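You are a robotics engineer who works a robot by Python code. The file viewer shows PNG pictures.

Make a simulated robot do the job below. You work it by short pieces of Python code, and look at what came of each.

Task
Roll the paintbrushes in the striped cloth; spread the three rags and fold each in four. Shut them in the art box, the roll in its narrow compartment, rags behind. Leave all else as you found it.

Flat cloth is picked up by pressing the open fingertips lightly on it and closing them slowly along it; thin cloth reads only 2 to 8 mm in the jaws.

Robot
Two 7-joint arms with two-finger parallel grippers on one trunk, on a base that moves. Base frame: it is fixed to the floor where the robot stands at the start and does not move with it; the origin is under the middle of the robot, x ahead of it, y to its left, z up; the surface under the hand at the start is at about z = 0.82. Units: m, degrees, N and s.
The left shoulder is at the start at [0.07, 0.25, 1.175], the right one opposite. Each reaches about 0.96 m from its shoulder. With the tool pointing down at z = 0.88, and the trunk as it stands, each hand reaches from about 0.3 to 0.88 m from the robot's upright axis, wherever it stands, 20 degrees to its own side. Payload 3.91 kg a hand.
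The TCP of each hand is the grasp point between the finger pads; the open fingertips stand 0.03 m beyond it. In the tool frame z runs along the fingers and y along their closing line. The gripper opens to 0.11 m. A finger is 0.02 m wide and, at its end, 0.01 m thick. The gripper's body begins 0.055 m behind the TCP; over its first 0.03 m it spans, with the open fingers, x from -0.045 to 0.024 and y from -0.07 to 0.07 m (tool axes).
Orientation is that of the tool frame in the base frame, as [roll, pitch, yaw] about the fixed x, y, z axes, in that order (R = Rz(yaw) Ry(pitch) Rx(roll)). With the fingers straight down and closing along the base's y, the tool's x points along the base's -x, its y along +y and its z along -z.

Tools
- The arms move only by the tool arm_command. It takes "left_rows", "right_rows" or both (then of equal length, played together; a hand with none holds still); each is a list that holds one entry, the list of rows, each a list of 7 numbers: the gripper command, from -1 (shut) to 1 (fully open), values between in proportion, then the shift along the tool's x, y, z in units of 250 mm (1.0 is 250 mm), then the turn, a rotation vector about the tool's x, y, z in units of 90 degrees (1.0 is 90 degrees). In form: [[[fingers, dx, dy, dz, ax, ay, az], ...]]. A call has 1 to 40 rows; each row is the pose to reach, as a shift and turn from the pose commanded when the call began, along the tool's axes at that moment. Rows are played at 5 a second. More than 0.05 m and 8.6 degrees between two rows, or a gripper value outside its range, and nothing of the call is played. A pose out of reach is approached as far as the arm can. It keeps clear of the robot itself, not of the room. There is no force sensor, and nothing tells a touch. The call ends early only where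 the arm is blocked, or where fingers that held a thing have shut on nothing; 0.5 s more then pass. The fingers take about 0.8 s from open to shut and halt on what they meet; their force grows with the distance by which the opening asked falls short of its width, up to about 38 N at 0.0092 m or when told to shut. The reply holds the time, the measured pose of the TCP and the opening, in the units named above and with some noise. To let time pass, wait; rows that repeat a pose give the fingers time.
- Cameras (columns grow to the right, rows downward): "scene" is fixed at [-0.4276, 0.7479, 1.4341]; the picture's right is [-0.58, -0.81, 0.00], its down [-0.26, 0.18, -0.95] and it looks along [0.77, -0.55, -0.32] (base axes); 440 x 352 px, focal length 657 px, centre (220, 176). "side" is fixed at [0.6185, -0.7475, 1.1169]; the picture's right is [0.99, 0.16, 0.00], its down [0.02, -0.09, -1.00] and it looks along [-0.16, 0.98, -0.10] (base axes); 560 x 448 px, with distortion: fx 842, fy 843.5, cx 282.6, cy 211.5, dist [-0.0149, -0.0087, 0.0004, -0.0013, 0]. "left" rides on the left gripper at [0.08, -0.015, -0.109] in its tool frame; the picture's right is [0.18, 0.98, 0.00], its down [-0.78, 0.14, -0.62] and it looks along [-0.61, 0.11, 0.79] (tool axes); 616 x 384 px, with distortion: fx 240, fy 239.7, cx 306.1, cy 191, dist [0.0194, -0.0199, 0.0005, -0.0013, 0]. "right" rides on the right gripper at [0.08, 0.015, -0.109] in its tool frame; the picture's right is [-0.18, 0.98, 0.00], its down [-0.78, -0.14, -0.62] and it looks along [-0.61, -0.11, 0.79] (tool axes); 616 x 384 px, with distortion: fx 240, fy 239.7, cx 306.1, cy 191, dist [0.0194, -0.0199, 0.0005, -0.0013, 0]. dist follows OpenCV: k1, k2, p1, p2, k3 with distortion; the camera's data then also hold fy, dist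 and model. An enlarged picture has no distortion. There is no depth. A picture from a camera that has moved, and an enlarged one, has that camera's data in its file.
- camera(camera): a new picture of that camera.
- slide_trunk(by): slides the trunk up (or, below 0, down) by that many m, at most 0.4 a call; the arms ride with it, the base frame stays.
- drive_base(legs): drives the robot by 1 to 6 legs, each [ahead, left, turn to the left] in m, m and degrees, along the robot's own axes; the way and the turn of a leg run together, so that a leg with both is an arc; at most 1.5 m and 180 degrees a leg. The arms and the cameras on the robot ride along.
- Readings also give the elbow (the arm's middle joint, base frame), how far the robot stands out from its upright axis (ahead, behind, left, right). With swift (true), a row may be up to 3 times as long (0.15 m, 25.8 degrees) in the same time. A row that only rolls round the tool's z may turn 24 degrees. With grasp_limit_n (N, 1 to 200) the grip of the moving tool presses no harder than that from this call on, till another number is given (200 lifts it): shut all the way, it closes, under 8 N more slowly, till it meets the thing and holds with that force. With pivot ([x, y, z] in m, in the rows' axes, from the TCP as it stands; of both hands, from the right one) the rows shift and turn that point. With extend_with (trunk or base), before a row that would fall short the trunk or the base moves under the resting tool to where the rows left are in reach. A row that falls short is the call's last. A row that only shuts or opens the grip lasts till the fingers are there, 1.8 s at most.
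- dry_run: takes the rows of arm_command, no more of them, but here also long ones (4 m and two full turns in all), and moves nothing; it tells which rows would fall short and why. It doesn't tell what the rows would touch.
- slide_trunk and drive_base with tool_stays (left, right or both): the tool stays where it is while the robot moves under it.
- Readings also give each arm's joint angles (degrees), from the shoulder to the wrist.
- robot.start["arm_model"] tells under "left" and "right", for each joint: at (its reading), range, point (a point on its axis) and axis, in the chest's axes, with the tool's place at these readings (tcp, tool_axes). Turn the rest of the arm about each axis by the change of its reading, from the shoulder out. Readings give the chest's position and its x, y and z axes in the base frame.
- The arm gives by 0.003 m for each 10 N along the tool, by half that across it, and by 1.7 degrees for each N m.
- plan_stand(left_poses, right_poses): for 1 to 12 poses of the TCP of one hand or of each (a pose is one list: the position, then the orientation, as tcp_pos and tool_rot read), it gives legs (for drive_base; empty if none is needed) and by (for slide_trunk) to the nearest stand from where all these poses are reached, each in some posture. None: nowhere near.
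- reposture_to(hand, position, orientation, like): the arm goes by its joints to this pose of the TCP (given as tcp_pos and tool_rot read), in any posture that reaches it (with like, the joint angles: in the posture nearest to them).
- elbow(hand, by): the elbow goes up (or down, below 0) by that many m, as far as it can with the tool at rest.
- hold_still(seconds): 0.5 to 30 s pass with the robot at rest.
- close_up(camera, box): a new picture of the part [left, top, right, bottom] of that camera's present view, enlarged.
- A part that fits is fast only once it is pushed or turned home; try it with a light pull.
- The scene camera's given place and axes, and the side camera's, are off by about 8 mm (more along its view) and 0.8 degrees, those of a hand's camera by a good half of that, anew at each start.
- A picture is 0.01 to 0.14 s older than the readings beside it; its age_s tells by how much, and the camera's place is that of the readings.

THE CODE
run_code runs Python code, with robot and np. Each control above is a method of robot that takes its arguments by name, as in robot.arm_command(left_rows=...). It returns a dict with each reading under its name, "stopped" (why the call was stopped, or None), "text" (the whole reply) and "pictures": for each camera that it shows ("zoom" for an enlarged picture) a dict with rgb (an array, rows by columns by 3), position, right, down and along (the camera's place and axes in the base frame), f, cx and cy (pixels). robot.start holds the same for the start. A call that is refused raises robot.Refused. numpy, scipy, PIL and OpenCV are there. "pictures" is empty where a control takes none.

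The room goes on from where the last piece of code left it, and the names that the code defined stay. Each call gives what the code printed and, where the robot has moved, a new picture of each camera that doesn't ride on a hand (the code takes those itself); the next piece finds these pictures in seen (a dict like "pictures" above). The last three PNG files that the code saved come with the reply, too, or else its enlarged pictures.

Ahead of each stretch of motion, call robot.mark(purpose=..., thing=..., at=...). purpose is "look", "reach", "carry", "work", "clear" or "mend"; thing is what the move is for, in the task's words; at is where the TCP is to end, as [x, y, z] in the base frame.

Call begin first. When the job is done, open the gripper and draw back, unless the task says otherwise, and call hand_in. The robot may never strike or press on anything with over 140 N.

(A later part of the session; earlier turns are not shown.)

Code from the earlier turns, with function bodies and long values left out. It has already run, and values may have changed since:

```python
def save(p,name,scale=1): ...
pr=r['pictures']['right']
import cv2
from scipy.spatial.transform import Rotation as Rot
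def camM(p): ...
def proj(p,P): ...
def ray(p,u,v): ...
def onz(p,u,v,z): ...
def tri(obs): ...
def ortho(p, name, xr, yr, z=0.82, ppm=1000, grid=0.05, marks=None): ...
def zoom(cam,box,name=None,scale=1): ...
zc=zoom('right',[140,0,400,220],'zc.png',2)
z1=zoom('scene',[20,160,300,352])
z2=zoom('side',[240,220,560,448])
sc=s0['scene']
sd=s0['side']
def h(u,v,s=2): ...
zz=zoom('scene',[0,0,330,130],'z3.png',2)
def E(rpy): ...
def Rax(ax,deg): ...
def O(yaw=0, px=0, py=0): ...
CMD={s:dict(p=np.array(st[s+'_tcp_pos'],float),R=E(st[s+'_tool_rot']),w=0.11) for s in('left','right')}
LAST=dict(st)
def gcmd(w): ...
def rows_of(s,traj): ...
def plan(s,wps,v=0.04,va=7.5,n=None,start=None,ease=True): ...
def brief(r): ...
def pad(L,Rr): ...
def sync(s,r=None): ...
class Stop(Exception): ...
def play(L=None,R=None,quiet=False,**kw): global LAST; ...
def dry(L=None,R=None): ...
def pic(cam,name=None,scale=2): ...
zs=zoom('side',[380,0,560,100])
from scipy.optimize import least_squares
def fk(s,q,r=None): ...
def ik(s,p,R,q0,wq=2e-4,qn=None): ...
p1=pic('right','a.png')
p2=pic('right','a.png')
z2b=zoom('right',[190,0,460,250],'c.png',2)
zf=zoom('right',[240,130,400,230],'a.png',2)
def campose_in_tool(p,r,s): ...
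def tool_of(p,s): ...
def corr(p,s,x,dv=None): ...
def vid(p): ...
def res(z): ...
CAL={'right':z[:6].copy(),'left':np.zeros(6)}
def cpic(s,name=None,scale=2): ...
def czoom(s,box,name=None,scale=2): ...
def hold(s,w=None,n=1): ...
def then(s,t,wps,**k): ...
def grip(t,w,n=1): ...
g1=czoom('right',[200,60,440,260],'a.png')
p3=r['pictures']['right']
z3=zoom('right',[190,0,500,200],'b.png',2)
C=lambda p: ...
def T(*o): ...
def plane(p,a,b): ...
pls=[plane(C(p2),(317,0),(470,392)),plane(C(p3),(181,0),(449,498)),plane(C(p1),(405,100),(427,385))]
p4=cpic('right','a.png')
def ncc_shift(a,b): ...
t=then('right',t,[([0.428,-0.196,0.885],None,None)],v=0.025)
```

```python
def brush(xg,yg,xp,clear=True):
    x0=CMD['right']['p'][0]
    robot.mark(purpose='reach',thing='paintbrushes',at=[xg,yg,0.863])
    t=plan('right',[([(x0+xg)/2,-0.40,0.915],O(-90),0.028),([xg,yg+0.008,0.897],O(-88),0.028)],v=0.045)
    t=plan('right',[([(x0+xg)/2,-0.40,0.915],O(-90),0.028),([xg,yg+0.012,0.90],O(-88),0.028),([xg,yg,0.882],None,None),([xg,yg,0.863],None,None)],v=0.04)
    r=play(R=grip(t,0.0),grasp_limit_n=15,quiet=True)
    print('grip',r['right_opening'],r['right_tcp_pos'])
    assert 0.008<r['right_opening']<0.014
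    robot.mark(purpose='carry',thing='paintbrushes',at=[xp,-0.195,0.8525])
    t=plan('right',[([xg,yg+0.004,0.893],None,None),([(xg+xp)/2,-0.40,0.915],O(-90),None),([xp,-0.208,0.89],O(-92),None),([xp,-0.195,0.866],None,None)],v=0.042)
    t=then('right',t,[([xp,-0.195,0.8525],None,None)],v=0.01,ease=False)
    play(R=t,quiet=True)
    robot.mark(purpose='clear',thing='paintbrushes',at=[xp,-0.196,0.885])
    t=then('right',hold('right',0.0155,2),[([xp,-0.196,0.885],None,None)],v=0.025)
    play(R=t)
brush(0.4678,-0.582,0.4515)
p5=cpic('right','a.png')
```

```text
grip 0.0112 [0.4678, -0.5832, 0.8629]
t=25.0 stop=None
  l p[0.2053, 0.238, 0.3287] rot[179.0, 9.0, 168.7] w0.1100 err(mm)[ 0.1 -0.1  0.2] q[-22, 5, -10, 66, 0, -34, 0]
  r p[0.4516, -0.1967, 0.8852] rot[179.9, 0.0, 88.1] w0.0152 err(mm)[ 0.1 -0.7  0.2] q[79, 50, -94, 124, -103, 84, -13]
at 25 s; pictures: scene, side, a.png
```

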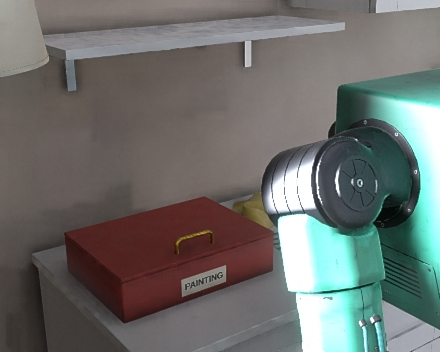

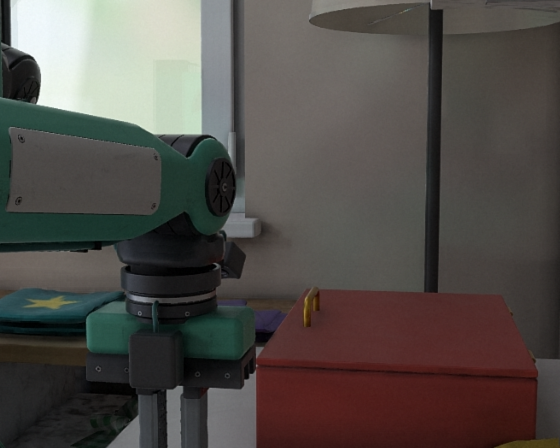

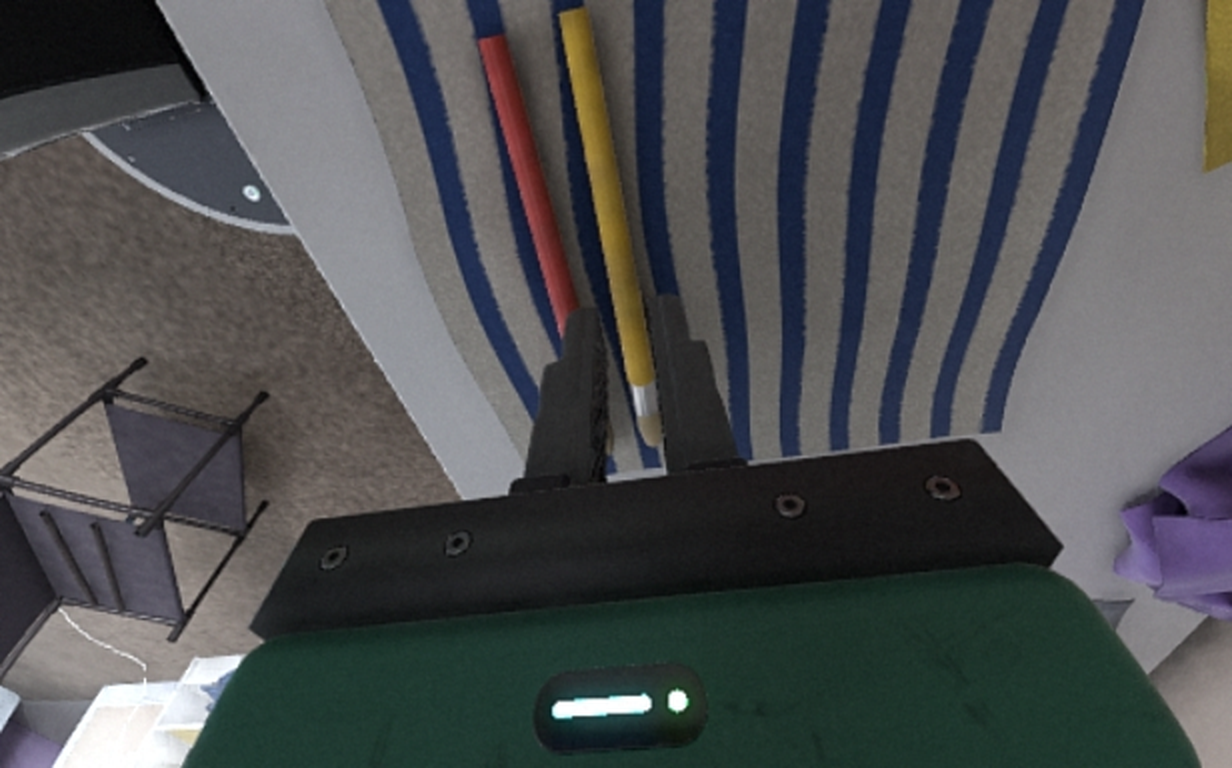

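```python
brush(0.5028,-0.5808,0.474)
brush(0.5378,-0.5795,0.4965)
p5=cpic('right','a.png')
ortho(p5,'b.png',(0.33,0.68),(-0.38,-0.03),z=0.824,ppm=2400,grid=0.025);
```

```text
grip 0.0112 [0.5033, -0.5823, 0.8625]
t=33.9 stop=None
  l p[0.2053, 0.238, 0.3287] rot[179.0, 9.0, 168.7] w0.1100 err(mm)[ 0.1 -0.1  0.2] q[-22, 5, -10, 67, 0, -35, 0]
  r p[0.4739, -0.1966, 0.8851] rot[180.0, -0.1, 88.1] w0.0152 err(mm)[-0.1 -0.6  0.1] q[79, 49, -94, 121, -102, 84, -16]
grip 0.011 [0.5375, -0.5804, 0.8626]
t=43.2 stop=None
  l p[0.2053, 0.238, 0.3288] rot[179.0, 9.0, 168.7] w0.1100 err(mm)[ 0.1 -0.1  0.3] q[-22, 5, -10, 66, 0, -34, 0]
  r p[0.4961, -0.1974, 0.885] rot[180.0, 0.1, 88.1] w0.0150 err(mm)[-0.4 -1.4  0. ] q[80, 48, -93, 117, -101, 84, -18]
at 43 s; pictures: scene, side, a.png, b.png
```

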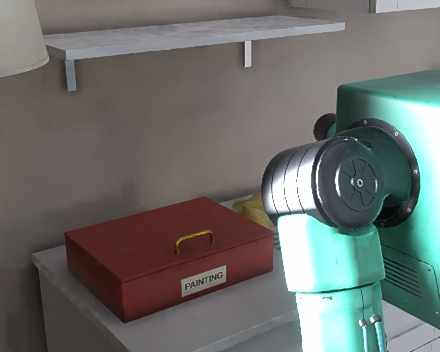

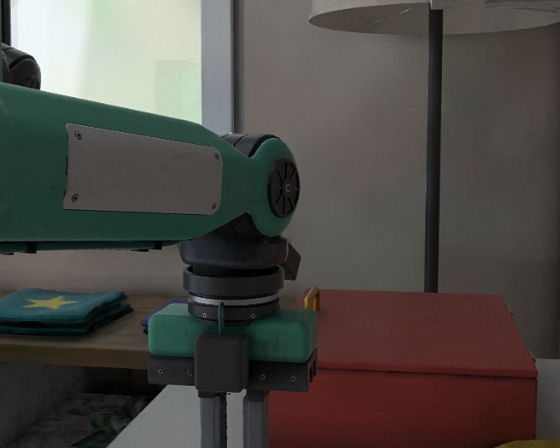

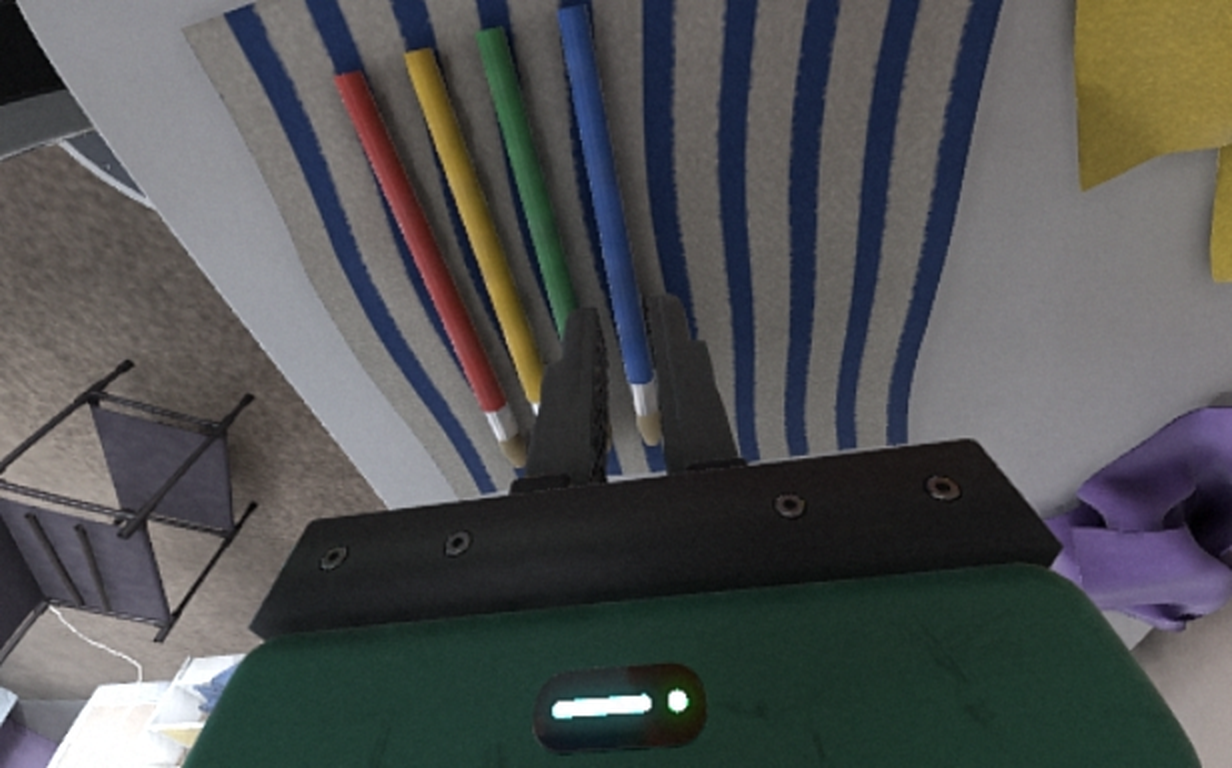

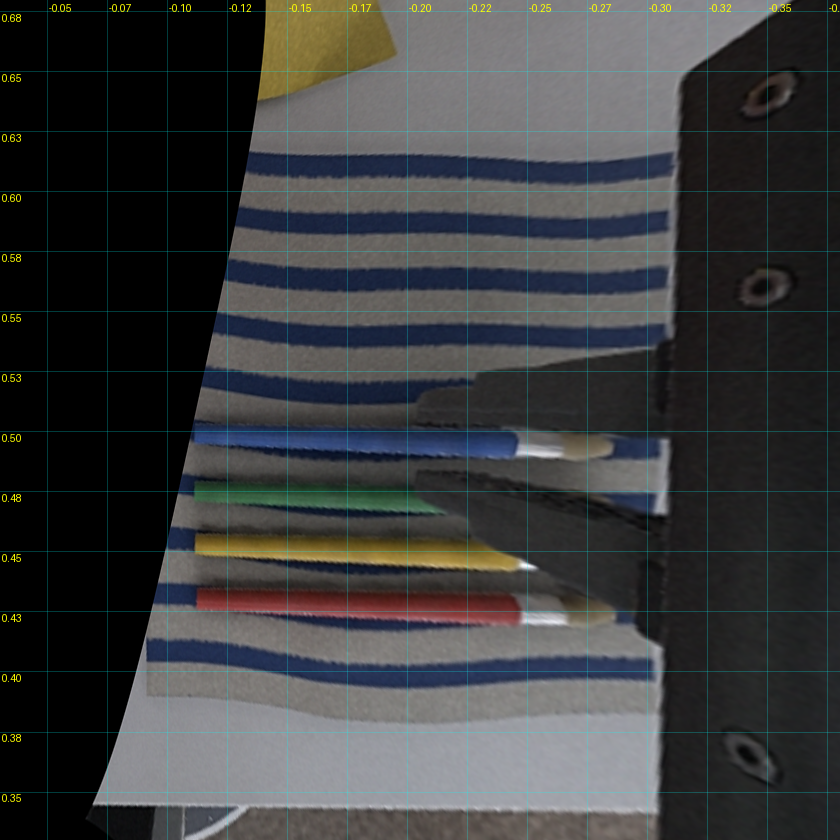

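```python
pl1=pic('left')
pb=dict(pl1);pb['rgb']=np.clip((pl1['rgb']/255.)**0.7*255,0,255).astype(np.uint8)
ortho(pb,'a.png',(0.0,1.2),(-0.3,1.3),z=0.0,ppm=700,grid=0.1)
zoom('side',[0,220,300,448],'b.png',2)
for zt in (0.5,0.6,0.7,0.75,0.8): print(zt,onz(sd,100,345,zt).round(2),onz(sd,100,290,zt).round(2))
```

```text
0.5 [-0.29  1.52  0.5 ] [-0.6   2.33  0.5 ]
0.6 [-0.14  1.16  0.6 ] [-0.4   1.83  0.6 ]
0.7 [0.01 0.79 0.7 ] [-0.21  1.33  0.7 ]
0.75 [0.08 0.6  0.75] [-0.11  1.08  0.75]
0.8 [0.15 0.42 0.8 ] [-0.01  0.83  0.8 ]
at 43 s; pictures: a.png, b.png
```

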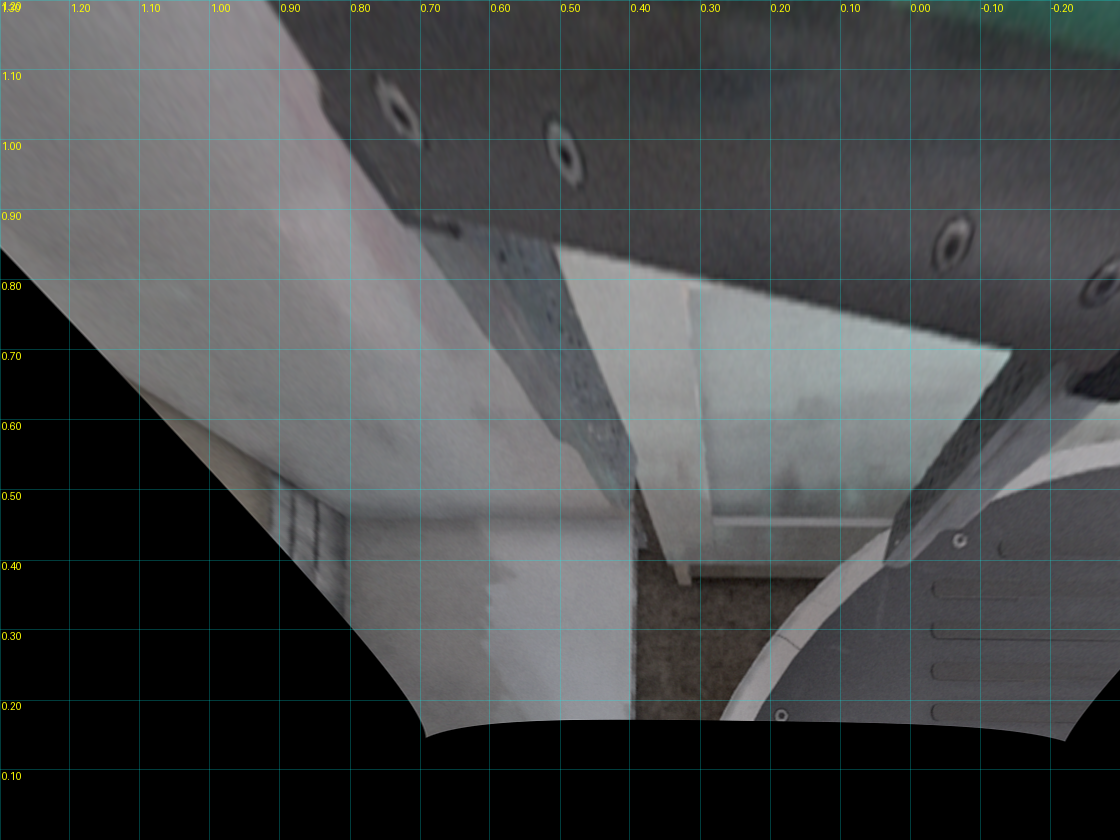

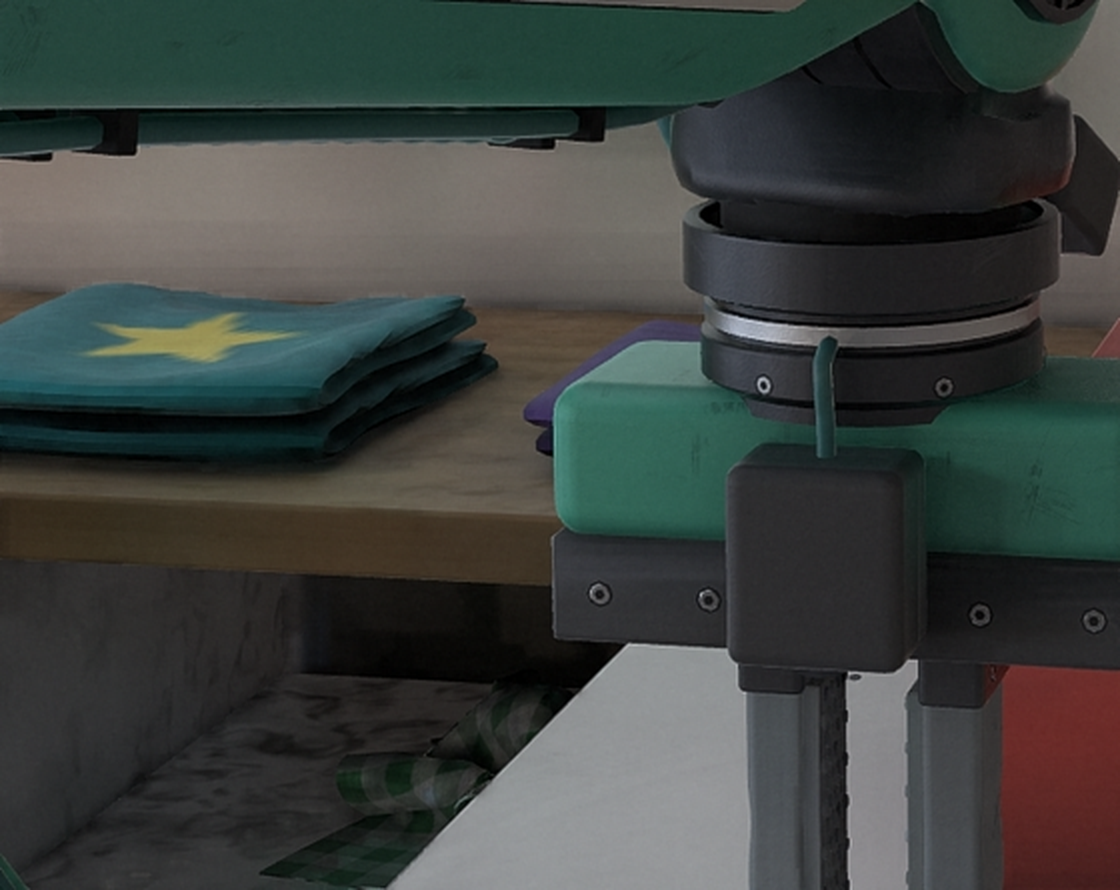

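```python
print('chair feet',[onz(C(p2),*h(u,v),0).round(2) for u,v in[(175,245),(178,395),(37,190),(45,517)]],[onz(p5,*h(u,v),0).round(2) for u,v in[(130,362),(250,395),(255,505)]])
print('white rack',[onz(C(p1),*h(u,v),0).round(2) for u,v in[(245,508),(280,570)]])
ortho(C(p1),'a.png',(-0.6,0.6),(-1.4,0.1),z=0.0,ppm=700,grid=0.1)
# lid poses for right hand, tool along +y
def side_R(theta,lean=0):
    # tool z=+y, closing along the lid normal; camera toward the lid's free edge
    u=np.array([-np.cos(np.radians(theta)),0,np.sin(np.radians(theta))]);z=np.array([0,1.,0])
    Rm=Rot.from_matrix(np.array([u,np.cross(z,u),z]).T)
    return Rm*Rax('y',-lean)
HG=np.array([0.723,0,0.908])
def lidpt(theta,r,y,n=0):
    a=np.radians(theta);return np.array([HG[0]-r*np.cos(a)+n*np.sin(a),y,HG[2]+r*np.sin(a)+n*np.cos(a)])
off=np.array([0,0.2,0])
q=np.array(LAST['right_joint angles'])
for lean in(0,25):
  q1=q
  for th in(35,60,90,105):
    Rr=side_R(th,lean);q1,e=ik('right',lidpt(th,0.2,-0.03)+off,Rr,q1);print(lean,th,Rr.apply([0,0,1]).round(2),np.round(q1),round(e,3),(fk('right',q1)[2][[3,5]]-off).round(2).tolist())
```

```text
chair feet [array([-0.6 , -0.71,  0.  ]), array([-0.9 , -1.12,  0.  ]), array([-0.83, -0.55,  0.  ]), array([-1.81, -1.58,  0.  ])] [array([-0.83, -0.55, -0.  ]), array([-0.6 , -0.71,  0.  ]), array([-0.9 , -1.12,  0.  ])]
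white rack [array([-0.68, -1.85,  0.  ]), array([-0.66, -2.29,  0.  ])]
0 35 [ 0.  1. -0.] [  43.    9.  -50.   92.  -79.   40. -109.] 0.0 [[0.35, -0.5, 0.9], [0.56, -0.22, 1.02]]
0 60 [ 0.  1. -0.] [ 54.   7. -49.  82. -72.  44. -85.] 0.0 [[0.4, -0.48, 0.95], [0.62, -0.22, 1.08]]
0 90 [0. 1. 0.] [ 64.  -0. -45.  57. -61.  53. -69.] 0.0 [[0.44, -0.43, 1.01], [0.72, -0.22, 1.11]]
0 105 [0. 1. 0.] [ 71.  -7. -43.  35. -56.  61. -65.] 0.0 [[0.45, -0.39, 1.06], [0.77, -0.22, 1.1]]
25 35 [ 0.35  0.91 -0.24] [  63.   18.  -75.  105. -138.   28.  -32.] 0.0 [[0.42, -0.56, 1.01], [0.49, -0.2, 1.07]]
25 60 [ 0.21  0.91 -0.37] [  68.   13.  -65.   91. -101.   41.  -44.] 0.0 [[0.44, -0.52, 1.04], [0.58, -0.2, 1.15]]
25 90 [ 0.    0.91 -0.42] [ 74.   0. -53.  56. -78.  62. -50.] 0.0 [[0.46, -0.44, 1.08], [0.72, -0.2, 1.19]]
25 105 [-0.11  0.91 -0.41] [ 84. -13. -47.  17. -71.  76. -60.] 0.0 [[0.46, -0.35, 1.15], [0.8, -0.2, 1.18]]
at 43 s; pictures: a.png
```

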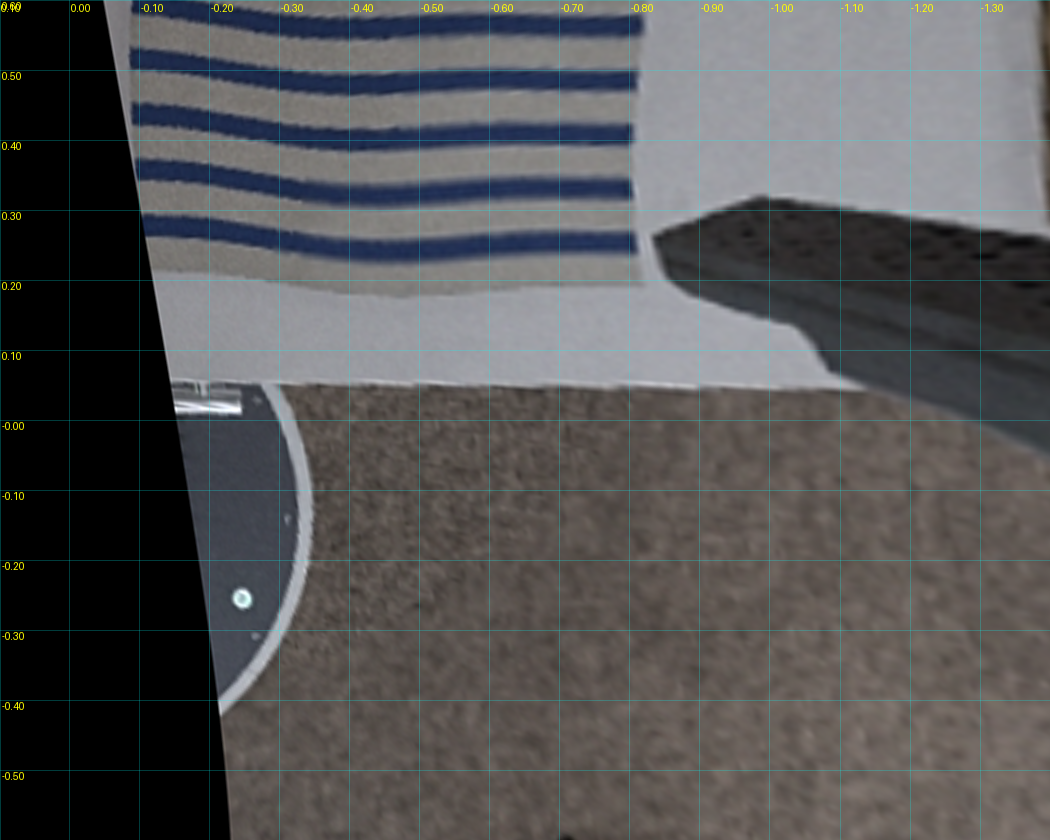

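```python
robot.mark(purpose='reach',thing='art box',at=[0.508,0.137,0.96])
r=robot.drive_base(legs=[[0,-0.2,0]],tool_stays='right');LAST=r
print(r['text'])
sync('left');sync('right')
```

```text
clock: 47.8
left_tcp_pos: [0.2057, 0.0374, 0.3283]
left_tool_rot: [179.0, 9.0, 168.6]
left_opening: 0.11
left_joint angles: [-22.2, 5.4, -10.2, 66.4, 0.0, -34.4, 0.3]
left_elbow: [-0.0621, 0.0829, 0.7979]
right_tcp_pos: [0.4961, -0.1979, 0.8853]
right_tool_rot: [180.0, 0.1, 88.0]
right_opening: 0.015
right_joint angles: [79.2, 19.3, -92.5, 104.5, -101.6, 86.8, -2.2]
right_elbow: [0.447, -0.5641, 1.102]
trunk travel left (down, up): [-0.61, 0.33]
robot x, y, heading: [0.0003, -0.1993, -0.2]
stands out: [0.55, 0.29, 0.34, 0.42]
chest position: [0.0026, -0.2006, 1.1745]
chest axes: [[1.0, -0.0016, -0.0023], [0.0016, 1.0, 0.0002], [0.0023, -0.0002, 1.0]]
at 48 s; pictures: scene, side
```

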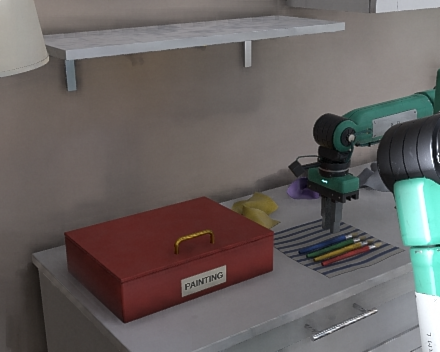

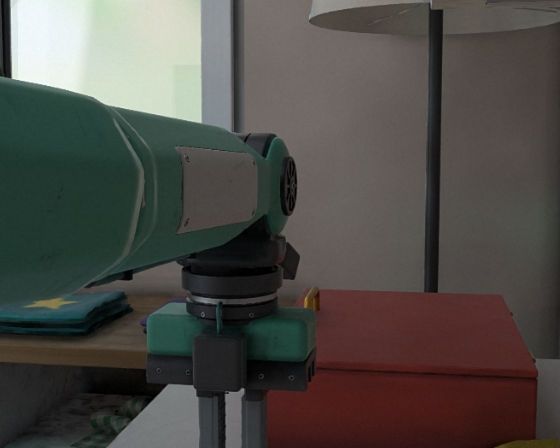

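```python
zs1=zoom('scene',[250,150,430,294],'a.png',3)
wp=[([0.21,0.14,0.55],O(0,5),None),([0.21,0.21,0.78],O(20,15),None),([0.24,0.22,0.92],O(45,15),0.07),([0.38,0.18,1.0],O(75,15),0.05),([0.49,0.14,1.02],O(90,10),0.04)]
tL=plan('left',wp,v=0.045);print(len(tL))
dry(L=tL)
q1=np.array(LAST['left_joint angles'])
for p,Rr,w in tL[1::2]:
    q1,e=ik('left',p,Rr,q1);print(p.round(2),np.round(q1),round(e,3),fk('left',q1)[2][[3,5]].round(2).tolist())
```

```text
22
left hand would fall short: row 12, 13, 14, 15, 16, 17, 18, 19, 20, 21, 22 (row 12: joint 4 at its end (1 is at the shoulder); short by 0.027 m and 4.0 degrees; another posture of the arm reaches the last pose; with extend_with the robot looks for a place from which the rows are in reach)
[0.21 0.07 0.39] [-28.   9.  -8.  82.   4. -45.   1.] 0.0 [[-0.1, 0.11, 0.82], [0.18, 0.07, 0.58]]
[0.21 0.11 0.47] [-34.  13.  -3.  99.   9. -57.   2.] 0.0 [[-0.13, 0.14, 0.84], [0.19, 0.11, 0.66]]
[0.21 0.14 0.55] [-39.  16.   3. 113.  14. -69.   5.] 0.0 [[-0.16, 0.16, 0.86], [0.19, 0.14, 0.74]]
[0.21 0.17 0.64] [-45.  17.  12. 126.  21. -74.   8.] 0.0 [[-0.18, 0.17, 0.89], [0.18, 0.17, 0.83]]
[0.21 0.2  0.72] [-48.  18.  23. 137.  29. -80.  13.] 0.0 [[-0.2, 0.18, 0.91], [0.17, 0.2, 0.91]]
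[0.21 0.21 0.81] [-45.  16.  37. 144.  42. -93.  19.] 0.143 [[-0.19, 0.17, 0.89], [0.17, 0.23, 0.99]]
[0.23 0.22 0.9 ] [ -30.   25.   48.  144.   59. -115.   40.] 0.409 [[-0.1, 0.23, 0.86], [0.21, 0.27, 1.07]]
[0.27 0.21 0.95] [ -25.   45.   43.  144.   72. -115.   75.] 0.37 [[-0.03, 0.34, 0.92], [0.26, 0.25, 1.13]]
[0.35 0.19 0.99] [  -4.   56.   22.  144.   71. -115.  107.] 0.064 [[0.07, 0.39, 0.96], [0.31, 0.19, 1.17]]
[0.43 0.16 1.01] [  25.   59.   -8.  134.   71. -115.  128.] 0.0 [[0.18, 0.39, 1.0], [0.39, 0.16, 1.2]]
[0.49 0.14 1.02] [  43.   56.  -26.  124.   71. -115.  137.] 0.0 [[0.24, 0.37, 1.02], [0.46, 0.14, 1.21]]
at 48 s; pictures: scene, side, a.png
```

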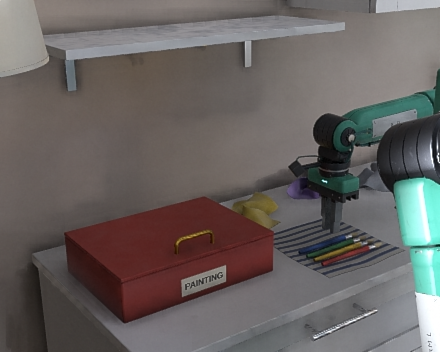

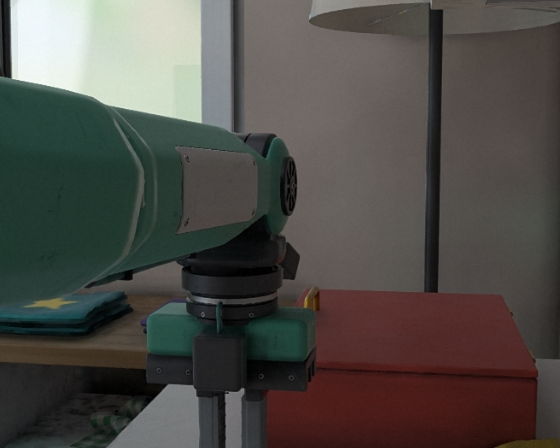

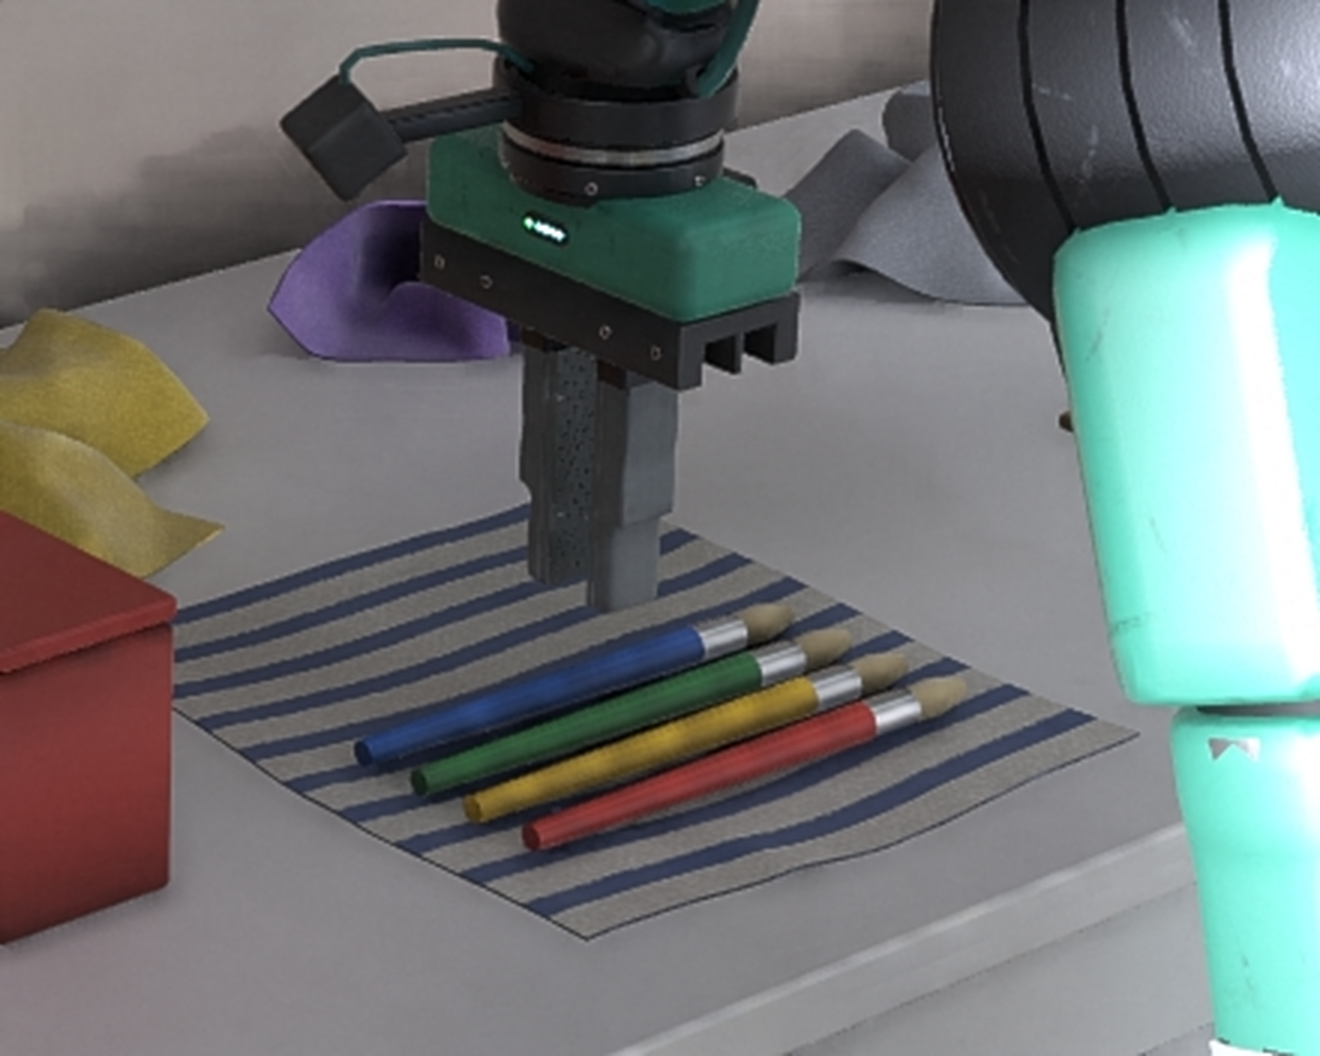

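```python
wp=[([0.21,0.13,0.52],O(-15,5,-5),None),([0.22,0.16,0.70],O(-30,5,-20),None),([0.23,0.16,0.85],O(-45,10,-45),0.07),([0.31,0.16,0.97],O(-60,15,-45),0.06),([0.47,0.16,1.03],O(-90,10,-10),0.04)]
tL=plan('left',wp,v=0.045);print(len(tL))
dry(L=tL)
q1=np.array(LAST['left_joint angles'])
for p,Rr,w in tL[1::2]:
    q1,e=ik('left',p,Rr,q1);print(p.round(2),np.round(q1),round(e,3),fk('left',q1)[2][[3,5]].round(2).tolist())
# calibrate scene and side cameras together with box points
def fixc(p,x):
    R,c,K,d=camM(p);q=dict(p);Rn=R@Rot.from_rotvec(x[3:]).as_matrix().T
    q['position']=c+x[:3];q['right'],q['down'],q['along']=Rn;return q
print('NL',onz(p5,*h(183,30),0.82),'redbutt',onz(p5,*h(349,74),0.826),'bluebutt',onz(p5,*h(573,6),0.826))
known_sc=[(zs1,h(587,938,3),onz(p5,*h(183,30),0.82)),(zs1,h(1139,735,3),onz(C(p1),*h(476,314),0.82)),(zs1,h(533,836,3),onz(p5,*h(349,74),0.826)),(zs1,h(365,749,3),onz(p5,*h(573,6),0.826)),
 (sc,(261,123),np.array([0.5412,-0.0963+0.06,1.1135])),(sc,(306,114),np.array([0.5412,-0.0963-0.06,1.1135])),(zs1,h(632,606,3),np.array([0.4961-0.0165,-0.1979,0.8553]))]
known_sd=[(sd,(306,130.5),np.array([0.5412,-0.0963-0.063,1.1135]))]
sd1=None
BX={'FR':[(z1,797,324),(z2,57,566),(C(zc),932,46)],'BR':[(z1,579,215),(z2,1040,610),(C(zc),959,645)],'BL':[(z1,138,329),(z2,915,347),(C(pr),1154,308)],'FL':[(z1,319,476),(z2,232,326)],
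'hR':[(z1,604,361),(z2,233,456),(C(pr),951,42)],'hL':[(z1,492,396),(z2,267,399)],'hT':[(z1,547,336),(z2,250,342),(C(pr),1040,30)],'shelf':[(zs,322,194),(zz,176,160)]}
def which(p): 
    return 0 if np.linalg.norm(p['position']-sc['position'])<.01 else 1 if np.linalg.norm(p['position']-sd['position'])<.01 else 2
bk=list(BX);XB=np.array([tri([(p,*h(u,v)) for p,u,v in BX[k]])[0] for k in bk])
def res2(z):
    xs=[z[:6],z[6:12],np.zeros(6)];X=z[12:].reshape(-1,3);o=[]
    for x in xs[:2]:o+=[x[:3]/0.008,x[3:]/np.radians(0.8)]
    def rr(p,uv,P,sig):
        q=fixc(p,xs[which(p)]);dist=np.linalg.norm(P-q['position']);return (proj(q,P)[0]-uv)/p['f']*dist/sig
    for p,uv,P in known_sc+known_sd:o.append(rr(p,uv,P,0.002))
    for k,P in zip(bk,X):
        for p,u,v in BX[k]:o.append(rr(p,h(u,v),P,0.002))
    o.append((X[:4,2]-X[:4,2].mean())/0.0005)
    o.append(rr(zs1,h(168,884,3),np.array([X[0,0],X[0,1],0.818]),0.002));o.append(rr(z1,h(329,612),np.array([X[3,0],X[3,1],0.818]),0.002))
    return np.concatenate(o)
o=least_squares(res2,np.r_[np.zeros(12),XB.ravel()],x_scale=1e-3);z=o.x
print(o.cost,z[:12].round(4));FIX={'scene':z[:6].copy(),'side':z[6:12].copy()}
for k,X in zip(bk,z[12:].reshape(-1,3)):print(k,X.round(4))
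```

```text
24
every row is in reach
[0.21 0.07 0.39] [-28.  12. -10.  81.   8. -44.  -3.] 0.0 [[-0.09, 0.13, 0.82], [0.18, 0.08, 0.57]]
[0.21 0.11 0.46] [-33.  20.  -8.  97.  16. -54.  -5.] 0.0 [[-0.12, 0.18, 0.85], [0.19, 0.12, 0.65]]
[0.21 0.14 0.55] [-39.  28.  -4. 111.  26. -62.  -6.] 0.0 [[-0.14, 0.23, 0.89], [0.19, 0.16, 0.73]]
[0.22 0.15 0.63] [-45.  37.   3. 122.  42. -65. -13.] 0.0 [[-0.14, 0.29, 0.93], [0.2, 0.2, 0.81]]
[0.22 0.16 0.71] [-51.  43.  15. 130.  60. -68. -22.] 0.0 [[-0.14, 0.33, 0.98], [0.2, 0.23, 0.89]]
[0.22 0.16 0.78] [-56.  42.  29. 133.  80. -71. -37.] 0.0 [[-0.16, 0.32, 1.0], [0.2, 0.27, 0.94]]
[0.23 0.16 0.85] [-55.  41.  39. 134.  98. -79. -48.] 0.0 [[-0.16, 0.32, 0.99], [0.21, 0.29, 0.99]]
[0.27 0.16 0.93] [-50.  47.  47. 137. 106. -81. -46.] 0.0 [[-0.12, 0.35, 0.99], [0.24, 0.29, 1.06]]
[0.33 0.16 0.98] [-42.  60.  46. 135. 108. -79. -46.] 0.0 [[-0.04, 0.4, 1.03], [0.3, 0.29, 1.12]]
[0.38 0.16 1.01] [-39.  78.  44. 133. 106. -75. -44.] 0.0 [[0.04, 0.44, 1.11], [0.35, 0.25, 1.17]]
[0.43 0.16 1.03] [-40.  94.  44. 128. 103. -72. -46.] 0.0 [[0.11, 0.45, 1.2], [0.4, 0.22, 1.2]]
[0.47 0.16 1.03] [-43. 104.  44. 124.  99. -70. -47.] 0.0 [[0.16, 0.43, 1.25], [0.44, 0.19, 1.21]]
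NL [ 0.3876662  -0.09113481  0.82      ] redbutt [ 0.43213571 -0.11243423  0.826     ] bluebutt [ 0.50016061 -0.11116456  0.826     ]
10.301884934854785 [-0.0078  0.0036  0.0003  0.0144  0.0017  0.0033  0.0013 -0.0099 -0.0012
 -0.0062 -0.0033 -0.0033]
FR [ 0.4791 -0.0238  0.905 ]
BR [ 0.7267 -0.0239  0.9049]
BL [0.7284 0.3141 0.9048]
FL [0.482  0.312  0.9048]
hR [0.5095 0.1061 0.9055]
hL [0.5094 0.1853 0.905 ]
hT [0.5096 0.1419 0.931 ]
shelf [0.6354 0.3153 1.2584]
at 48 s; pictures: scene, side
```

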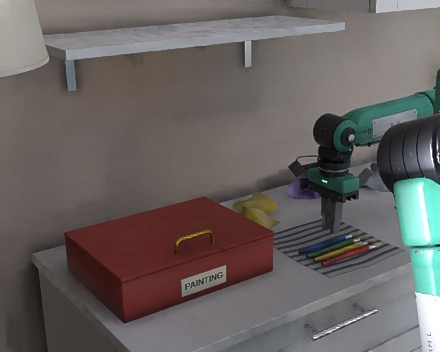

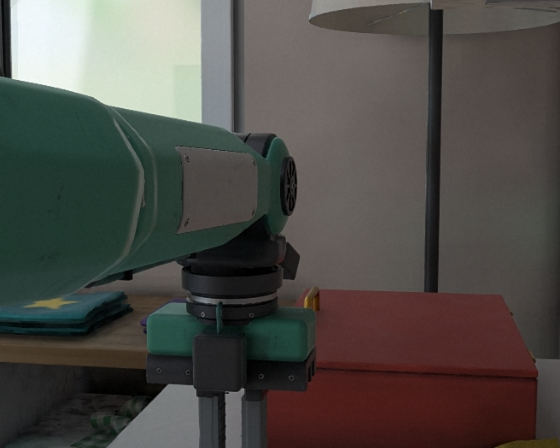

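```python
def wps2rows(s,wps):
    w0=CMD[s]['w'];out=[]
    for p,Rr,w in wps:
        w0=w0 if w is None else w;out.append((np.array(p,float),Rr,w0))
    return out
ext=[([0.51,0.145,0.945],O(-90,0),None),([0.54,0.145,1.04],O(-90,25),None),([0.45,0.05,1.0],O(-90,0),None),([0.39,-0.115,0.85],O(-90,0),None),([0.52,-0.115,0.87],O(-90,-30),None),([0.62,-0.15,0.85],O(-90,0),None),([0.45,-0.12,0.85],O(-90,45),None)]
dry(L=tL+wps2rows('left',ext))
play(L=tL[:10])
print(LAST['left_elbow'])
```

```text
left hand would fall short: row 28, 29, 30, 31 (row 28: joint 1, 2 at its end (1 is at the shoulder); short by 0.085 m and 0.0 degrees; another posture of the arm reaches the last pose; with extend_with the robot looks for a place from which the rows are in reach)
t=50.3 stop=None
  l p[0.2207, 0.1604, 0.714] rot[-163.8, 16.3, 149.7] w0.1060 err(mm)[-0.1  0.4 -0.5] q[-53, 46, 15, 130, 60, -65, -20]
  r p[0.496, -0.1971, 0.885] rot[180.0, 0.1, 88.0] w0.0150 err(mm)[-0.1  0.8 -0.3] q[79, 19, -92, 104, -102, 87, -2]
[-0.138, 0.339, 0.9931]
at 50 s; pictures: scene, side
```

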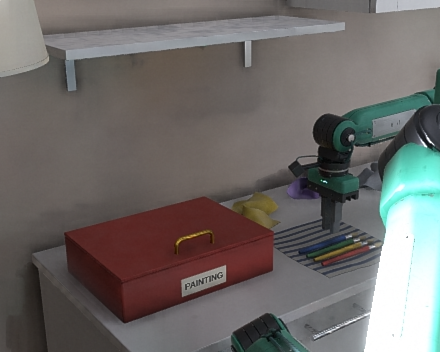

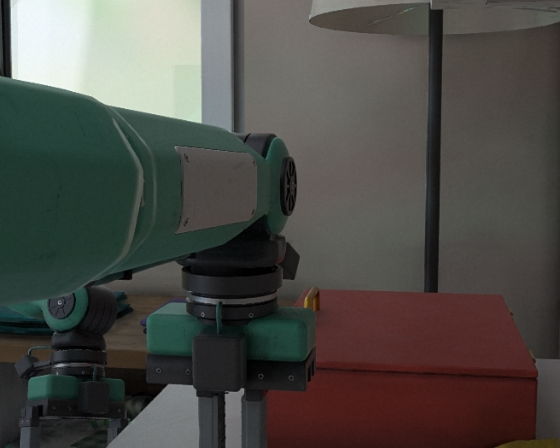

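```python
qa=np.array(LAST['left_joint angles'])
for p,Rr,w in tL[10:16]: qa,e=ik('left',p,Rr,qa)
print('at row16',tL[15][0],qa.round())
def handpts(tcp,R,w,s):
    sy=-1 if s=='left' else 1
    P=[[sx*0.01,sg*(w/2+0.01),0.03] for sx in(-1,1) for sg in(-1,1)]
    P+=[[x,y,z] for x in(-0.045,0.024) for y in(-0.07,0.07) for z in(-0.055,-0.11)]
    P+=[[0.08+a,sy*0.015+b,-0.109+c] for a in(-0.02,0.025) for b in(-0.018,0.018) for c in(-0.025,0.02)]
    return np.array(tcp)+R.apply(np.array(P))
pg=np.array([0.47,0.16,1.03]);Rg=O(-90,10,-10)
for qn in([60,55,-50,124,80,-95,-45],[40,55,-30,124,80,-100,-45]):
    qb,e=ik('left',pg,Rg,np.array(qn,float));print('goal',qb.round(),e)
    for a in np.linspace(0,1,9):
        q=qa+(qb-qa)*a;t_,R_,pts=fk('left',q);hp=handpts(t_,R_,0.07,'left')
        print('  ',t_.round(3),'elbow',pts[3].round(2),'wrist',pts[5].round(2),'minz',hp[:,2].min().round(3),'z',R_.apply([0,0,1]).round(2))
```

```text
at row16 [0.27094563 0.16       0.93084375] [-53.  50.  48. 137. 107. -77. -47.]
goal [ 57.  76. -46. 124.  90. -90. -45.] 3.874639090783369e-05
   [0.271 0.16  0.931] elbow [-0.12  0.37  1.02] wrist [0.24 0.29 1.06] minz 0.893 z [ 0.16 -0.71 -0.69]
   [0.305 0.134 0.932] elbow [-0.06  0.38  0.99] wrist [0.28 0.27 1.06] minz 0.897 z [ 0.12 -0.73 -0.67]
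   [0.336 0.112 0.938] elbow [-0.01  0.39  0.97] wrist [0.32 0.25 1.07] minz 0.905 z [ 0.07 -0.72 -0.69]
   [0.364 0.097 0.948] elbow [0.05 0.4  0.98] wrist [0.36 0.23 1.09] minz 0.916 z [ 0.04 -0.68 -0.73]
   [0.39  0.09  0.959] elbow [0.1  0.41 0.99] wrist [0.39 0.21 1.11] minz 0.929 z [ 0.03 -0.61 -0.79]
   [0.414 0.093 0.973] elbow [0.13 0.41 1.02] wrist [0.41 0.19 1.13] minz 0.94 z [ 0.04 -0.52 -0.85]
   [0.436 0.106 0.989] elbow [0.16 0.42 1.05] wrist [0.42 0.18 1.16] minz 0.953 z [ 0.07 -0.41 -0.91]
   [0.455 0.129 1.008] elbow [0.17 0.43 1.09] wrist [0.43 0.18 1.19] minz 0.97 z [ 0.12 -0.29 -0.95]
   [0.47 0.16 1.03] elbow [0.17 0.44 1.12] wrist [0.44 0.19 1.21] minz 0.991 z [ 0.17 -0.17 -0.97]
goal [  39.   67.  -22.  124.   85. -101.  -46.] 2.422482947948296e-05
   [0.271 0.16  0.931] elbow [-0.12  0.37  1.02] wrist [0.24 0.29 1.06] minz 0.893 z [ 0.16 -0.71 -0.69]
   [0.299 0.146 0.93 ] elbow [-0.08  0.37  0.99] wrist [0.27 0.28 1.06] minz 0.894 z [ 0.13 -0.71 -0.69]
   [0.327 0.134 0.933] elbow [-0.03  0.38  0.97] wrist [0.31 0.27 1.07] minz 0.899 z [ 0.09 -0.69 -0.72]
   [0.354 0.126 0.94 ] elbow [0.02 0.39 0.96] wrist [0.34 0.25 1.08] minz 0.908 z [ 0.07 -0.65 -0.75]
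   [0.38  0.121 0.951] elbow [0.06 0.39 0.97] wrist [0.37 0.23 1.1 ] minz 0.92 z [ 0.06 -0.59 -0.8 ]
   [0.406 0.122 0.965] elbow [0.1  0.4  0.98] wrist [0.39 0.22 1.13] minz 0.932 z [ 0.07 -0.51 -0.86]
   [0.429 0.129 0.983] elbow [0.14 0.41 1.  ] wrist [0.41 0.21 1.16] minz 0.947 z [ 0.09 -0.41 -0.91]
   [0.451 0.142 1.004] elbow [0.17 0.41 1.03] wrist [0.43 0.2  1.18] minz 0.967 z [ 0.13 -0.3  -0.95]
   [0.47 0.16 1.03] elbow [0.19 0.42 1.06] wrist [0.44 0.19 1.21] minz 0.991 z [ 0.17 -0.17 -0.97]
at 50 s; pictures: none, as the robot has not moved
```

```python
lz0=zoom('left',[170,110,450,240],'a.png',2);lz0w=LAST['left_opening']
t=[(p,Rr,w) for (p,Rr,_),w in zip(tL[10:16],np.linspace(0.095,0.04,6))]
play(L=t,quiet=True)
print(LAST['left_joint angles'],LAST['left_elbow'])
Rg=O(-90,10,-5);pg=[0.485,0.165,1.02]
qb,e=ik('left',np.array(pg),Rg,np.array([60,70,-50,124,88,-90,-45.]))
r=robot.reposture_to(hand='left',position=pg,orientation=Rg.as_euler('xyz',degrees=True).tolist(),like=qb.tolist());LAST=r
CMD['left'].update(p=np.array(pg),R=Rg);print(brief(r),r['left_elbow'])
l1=pic('left','b.png');lz1=zoom('left',[220,100,400,230],'c.png',2);lz1w=LAST['left_opening']
```

```text
[-45.7, 44.0, 46.3, 137.6, 104.8, -85.5, -45.1] [-0.1181, 0.3378, 0.9701]
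t=57.3 stop=None
  l p[0.4853, 0.1651, 1.0196] rot[170.2, 5.0, 89.1] w0.0399 err(mm)[ 0.3  0.1 -0.4] q[59, 73, -49, 123, 85, -94, -44]
  r p[0.4961, -0.197, 0.8853] rot[-180.0, 0.1, 88.0] w0.0150 err(mm)[0.  0.9 0. ] q[79, 19, -92, 105, -102, 87, -2] [0.1882, 0.4281, 1.1192]
at 57 s; pictures: scene, side, a.png, b.png, c.png
```

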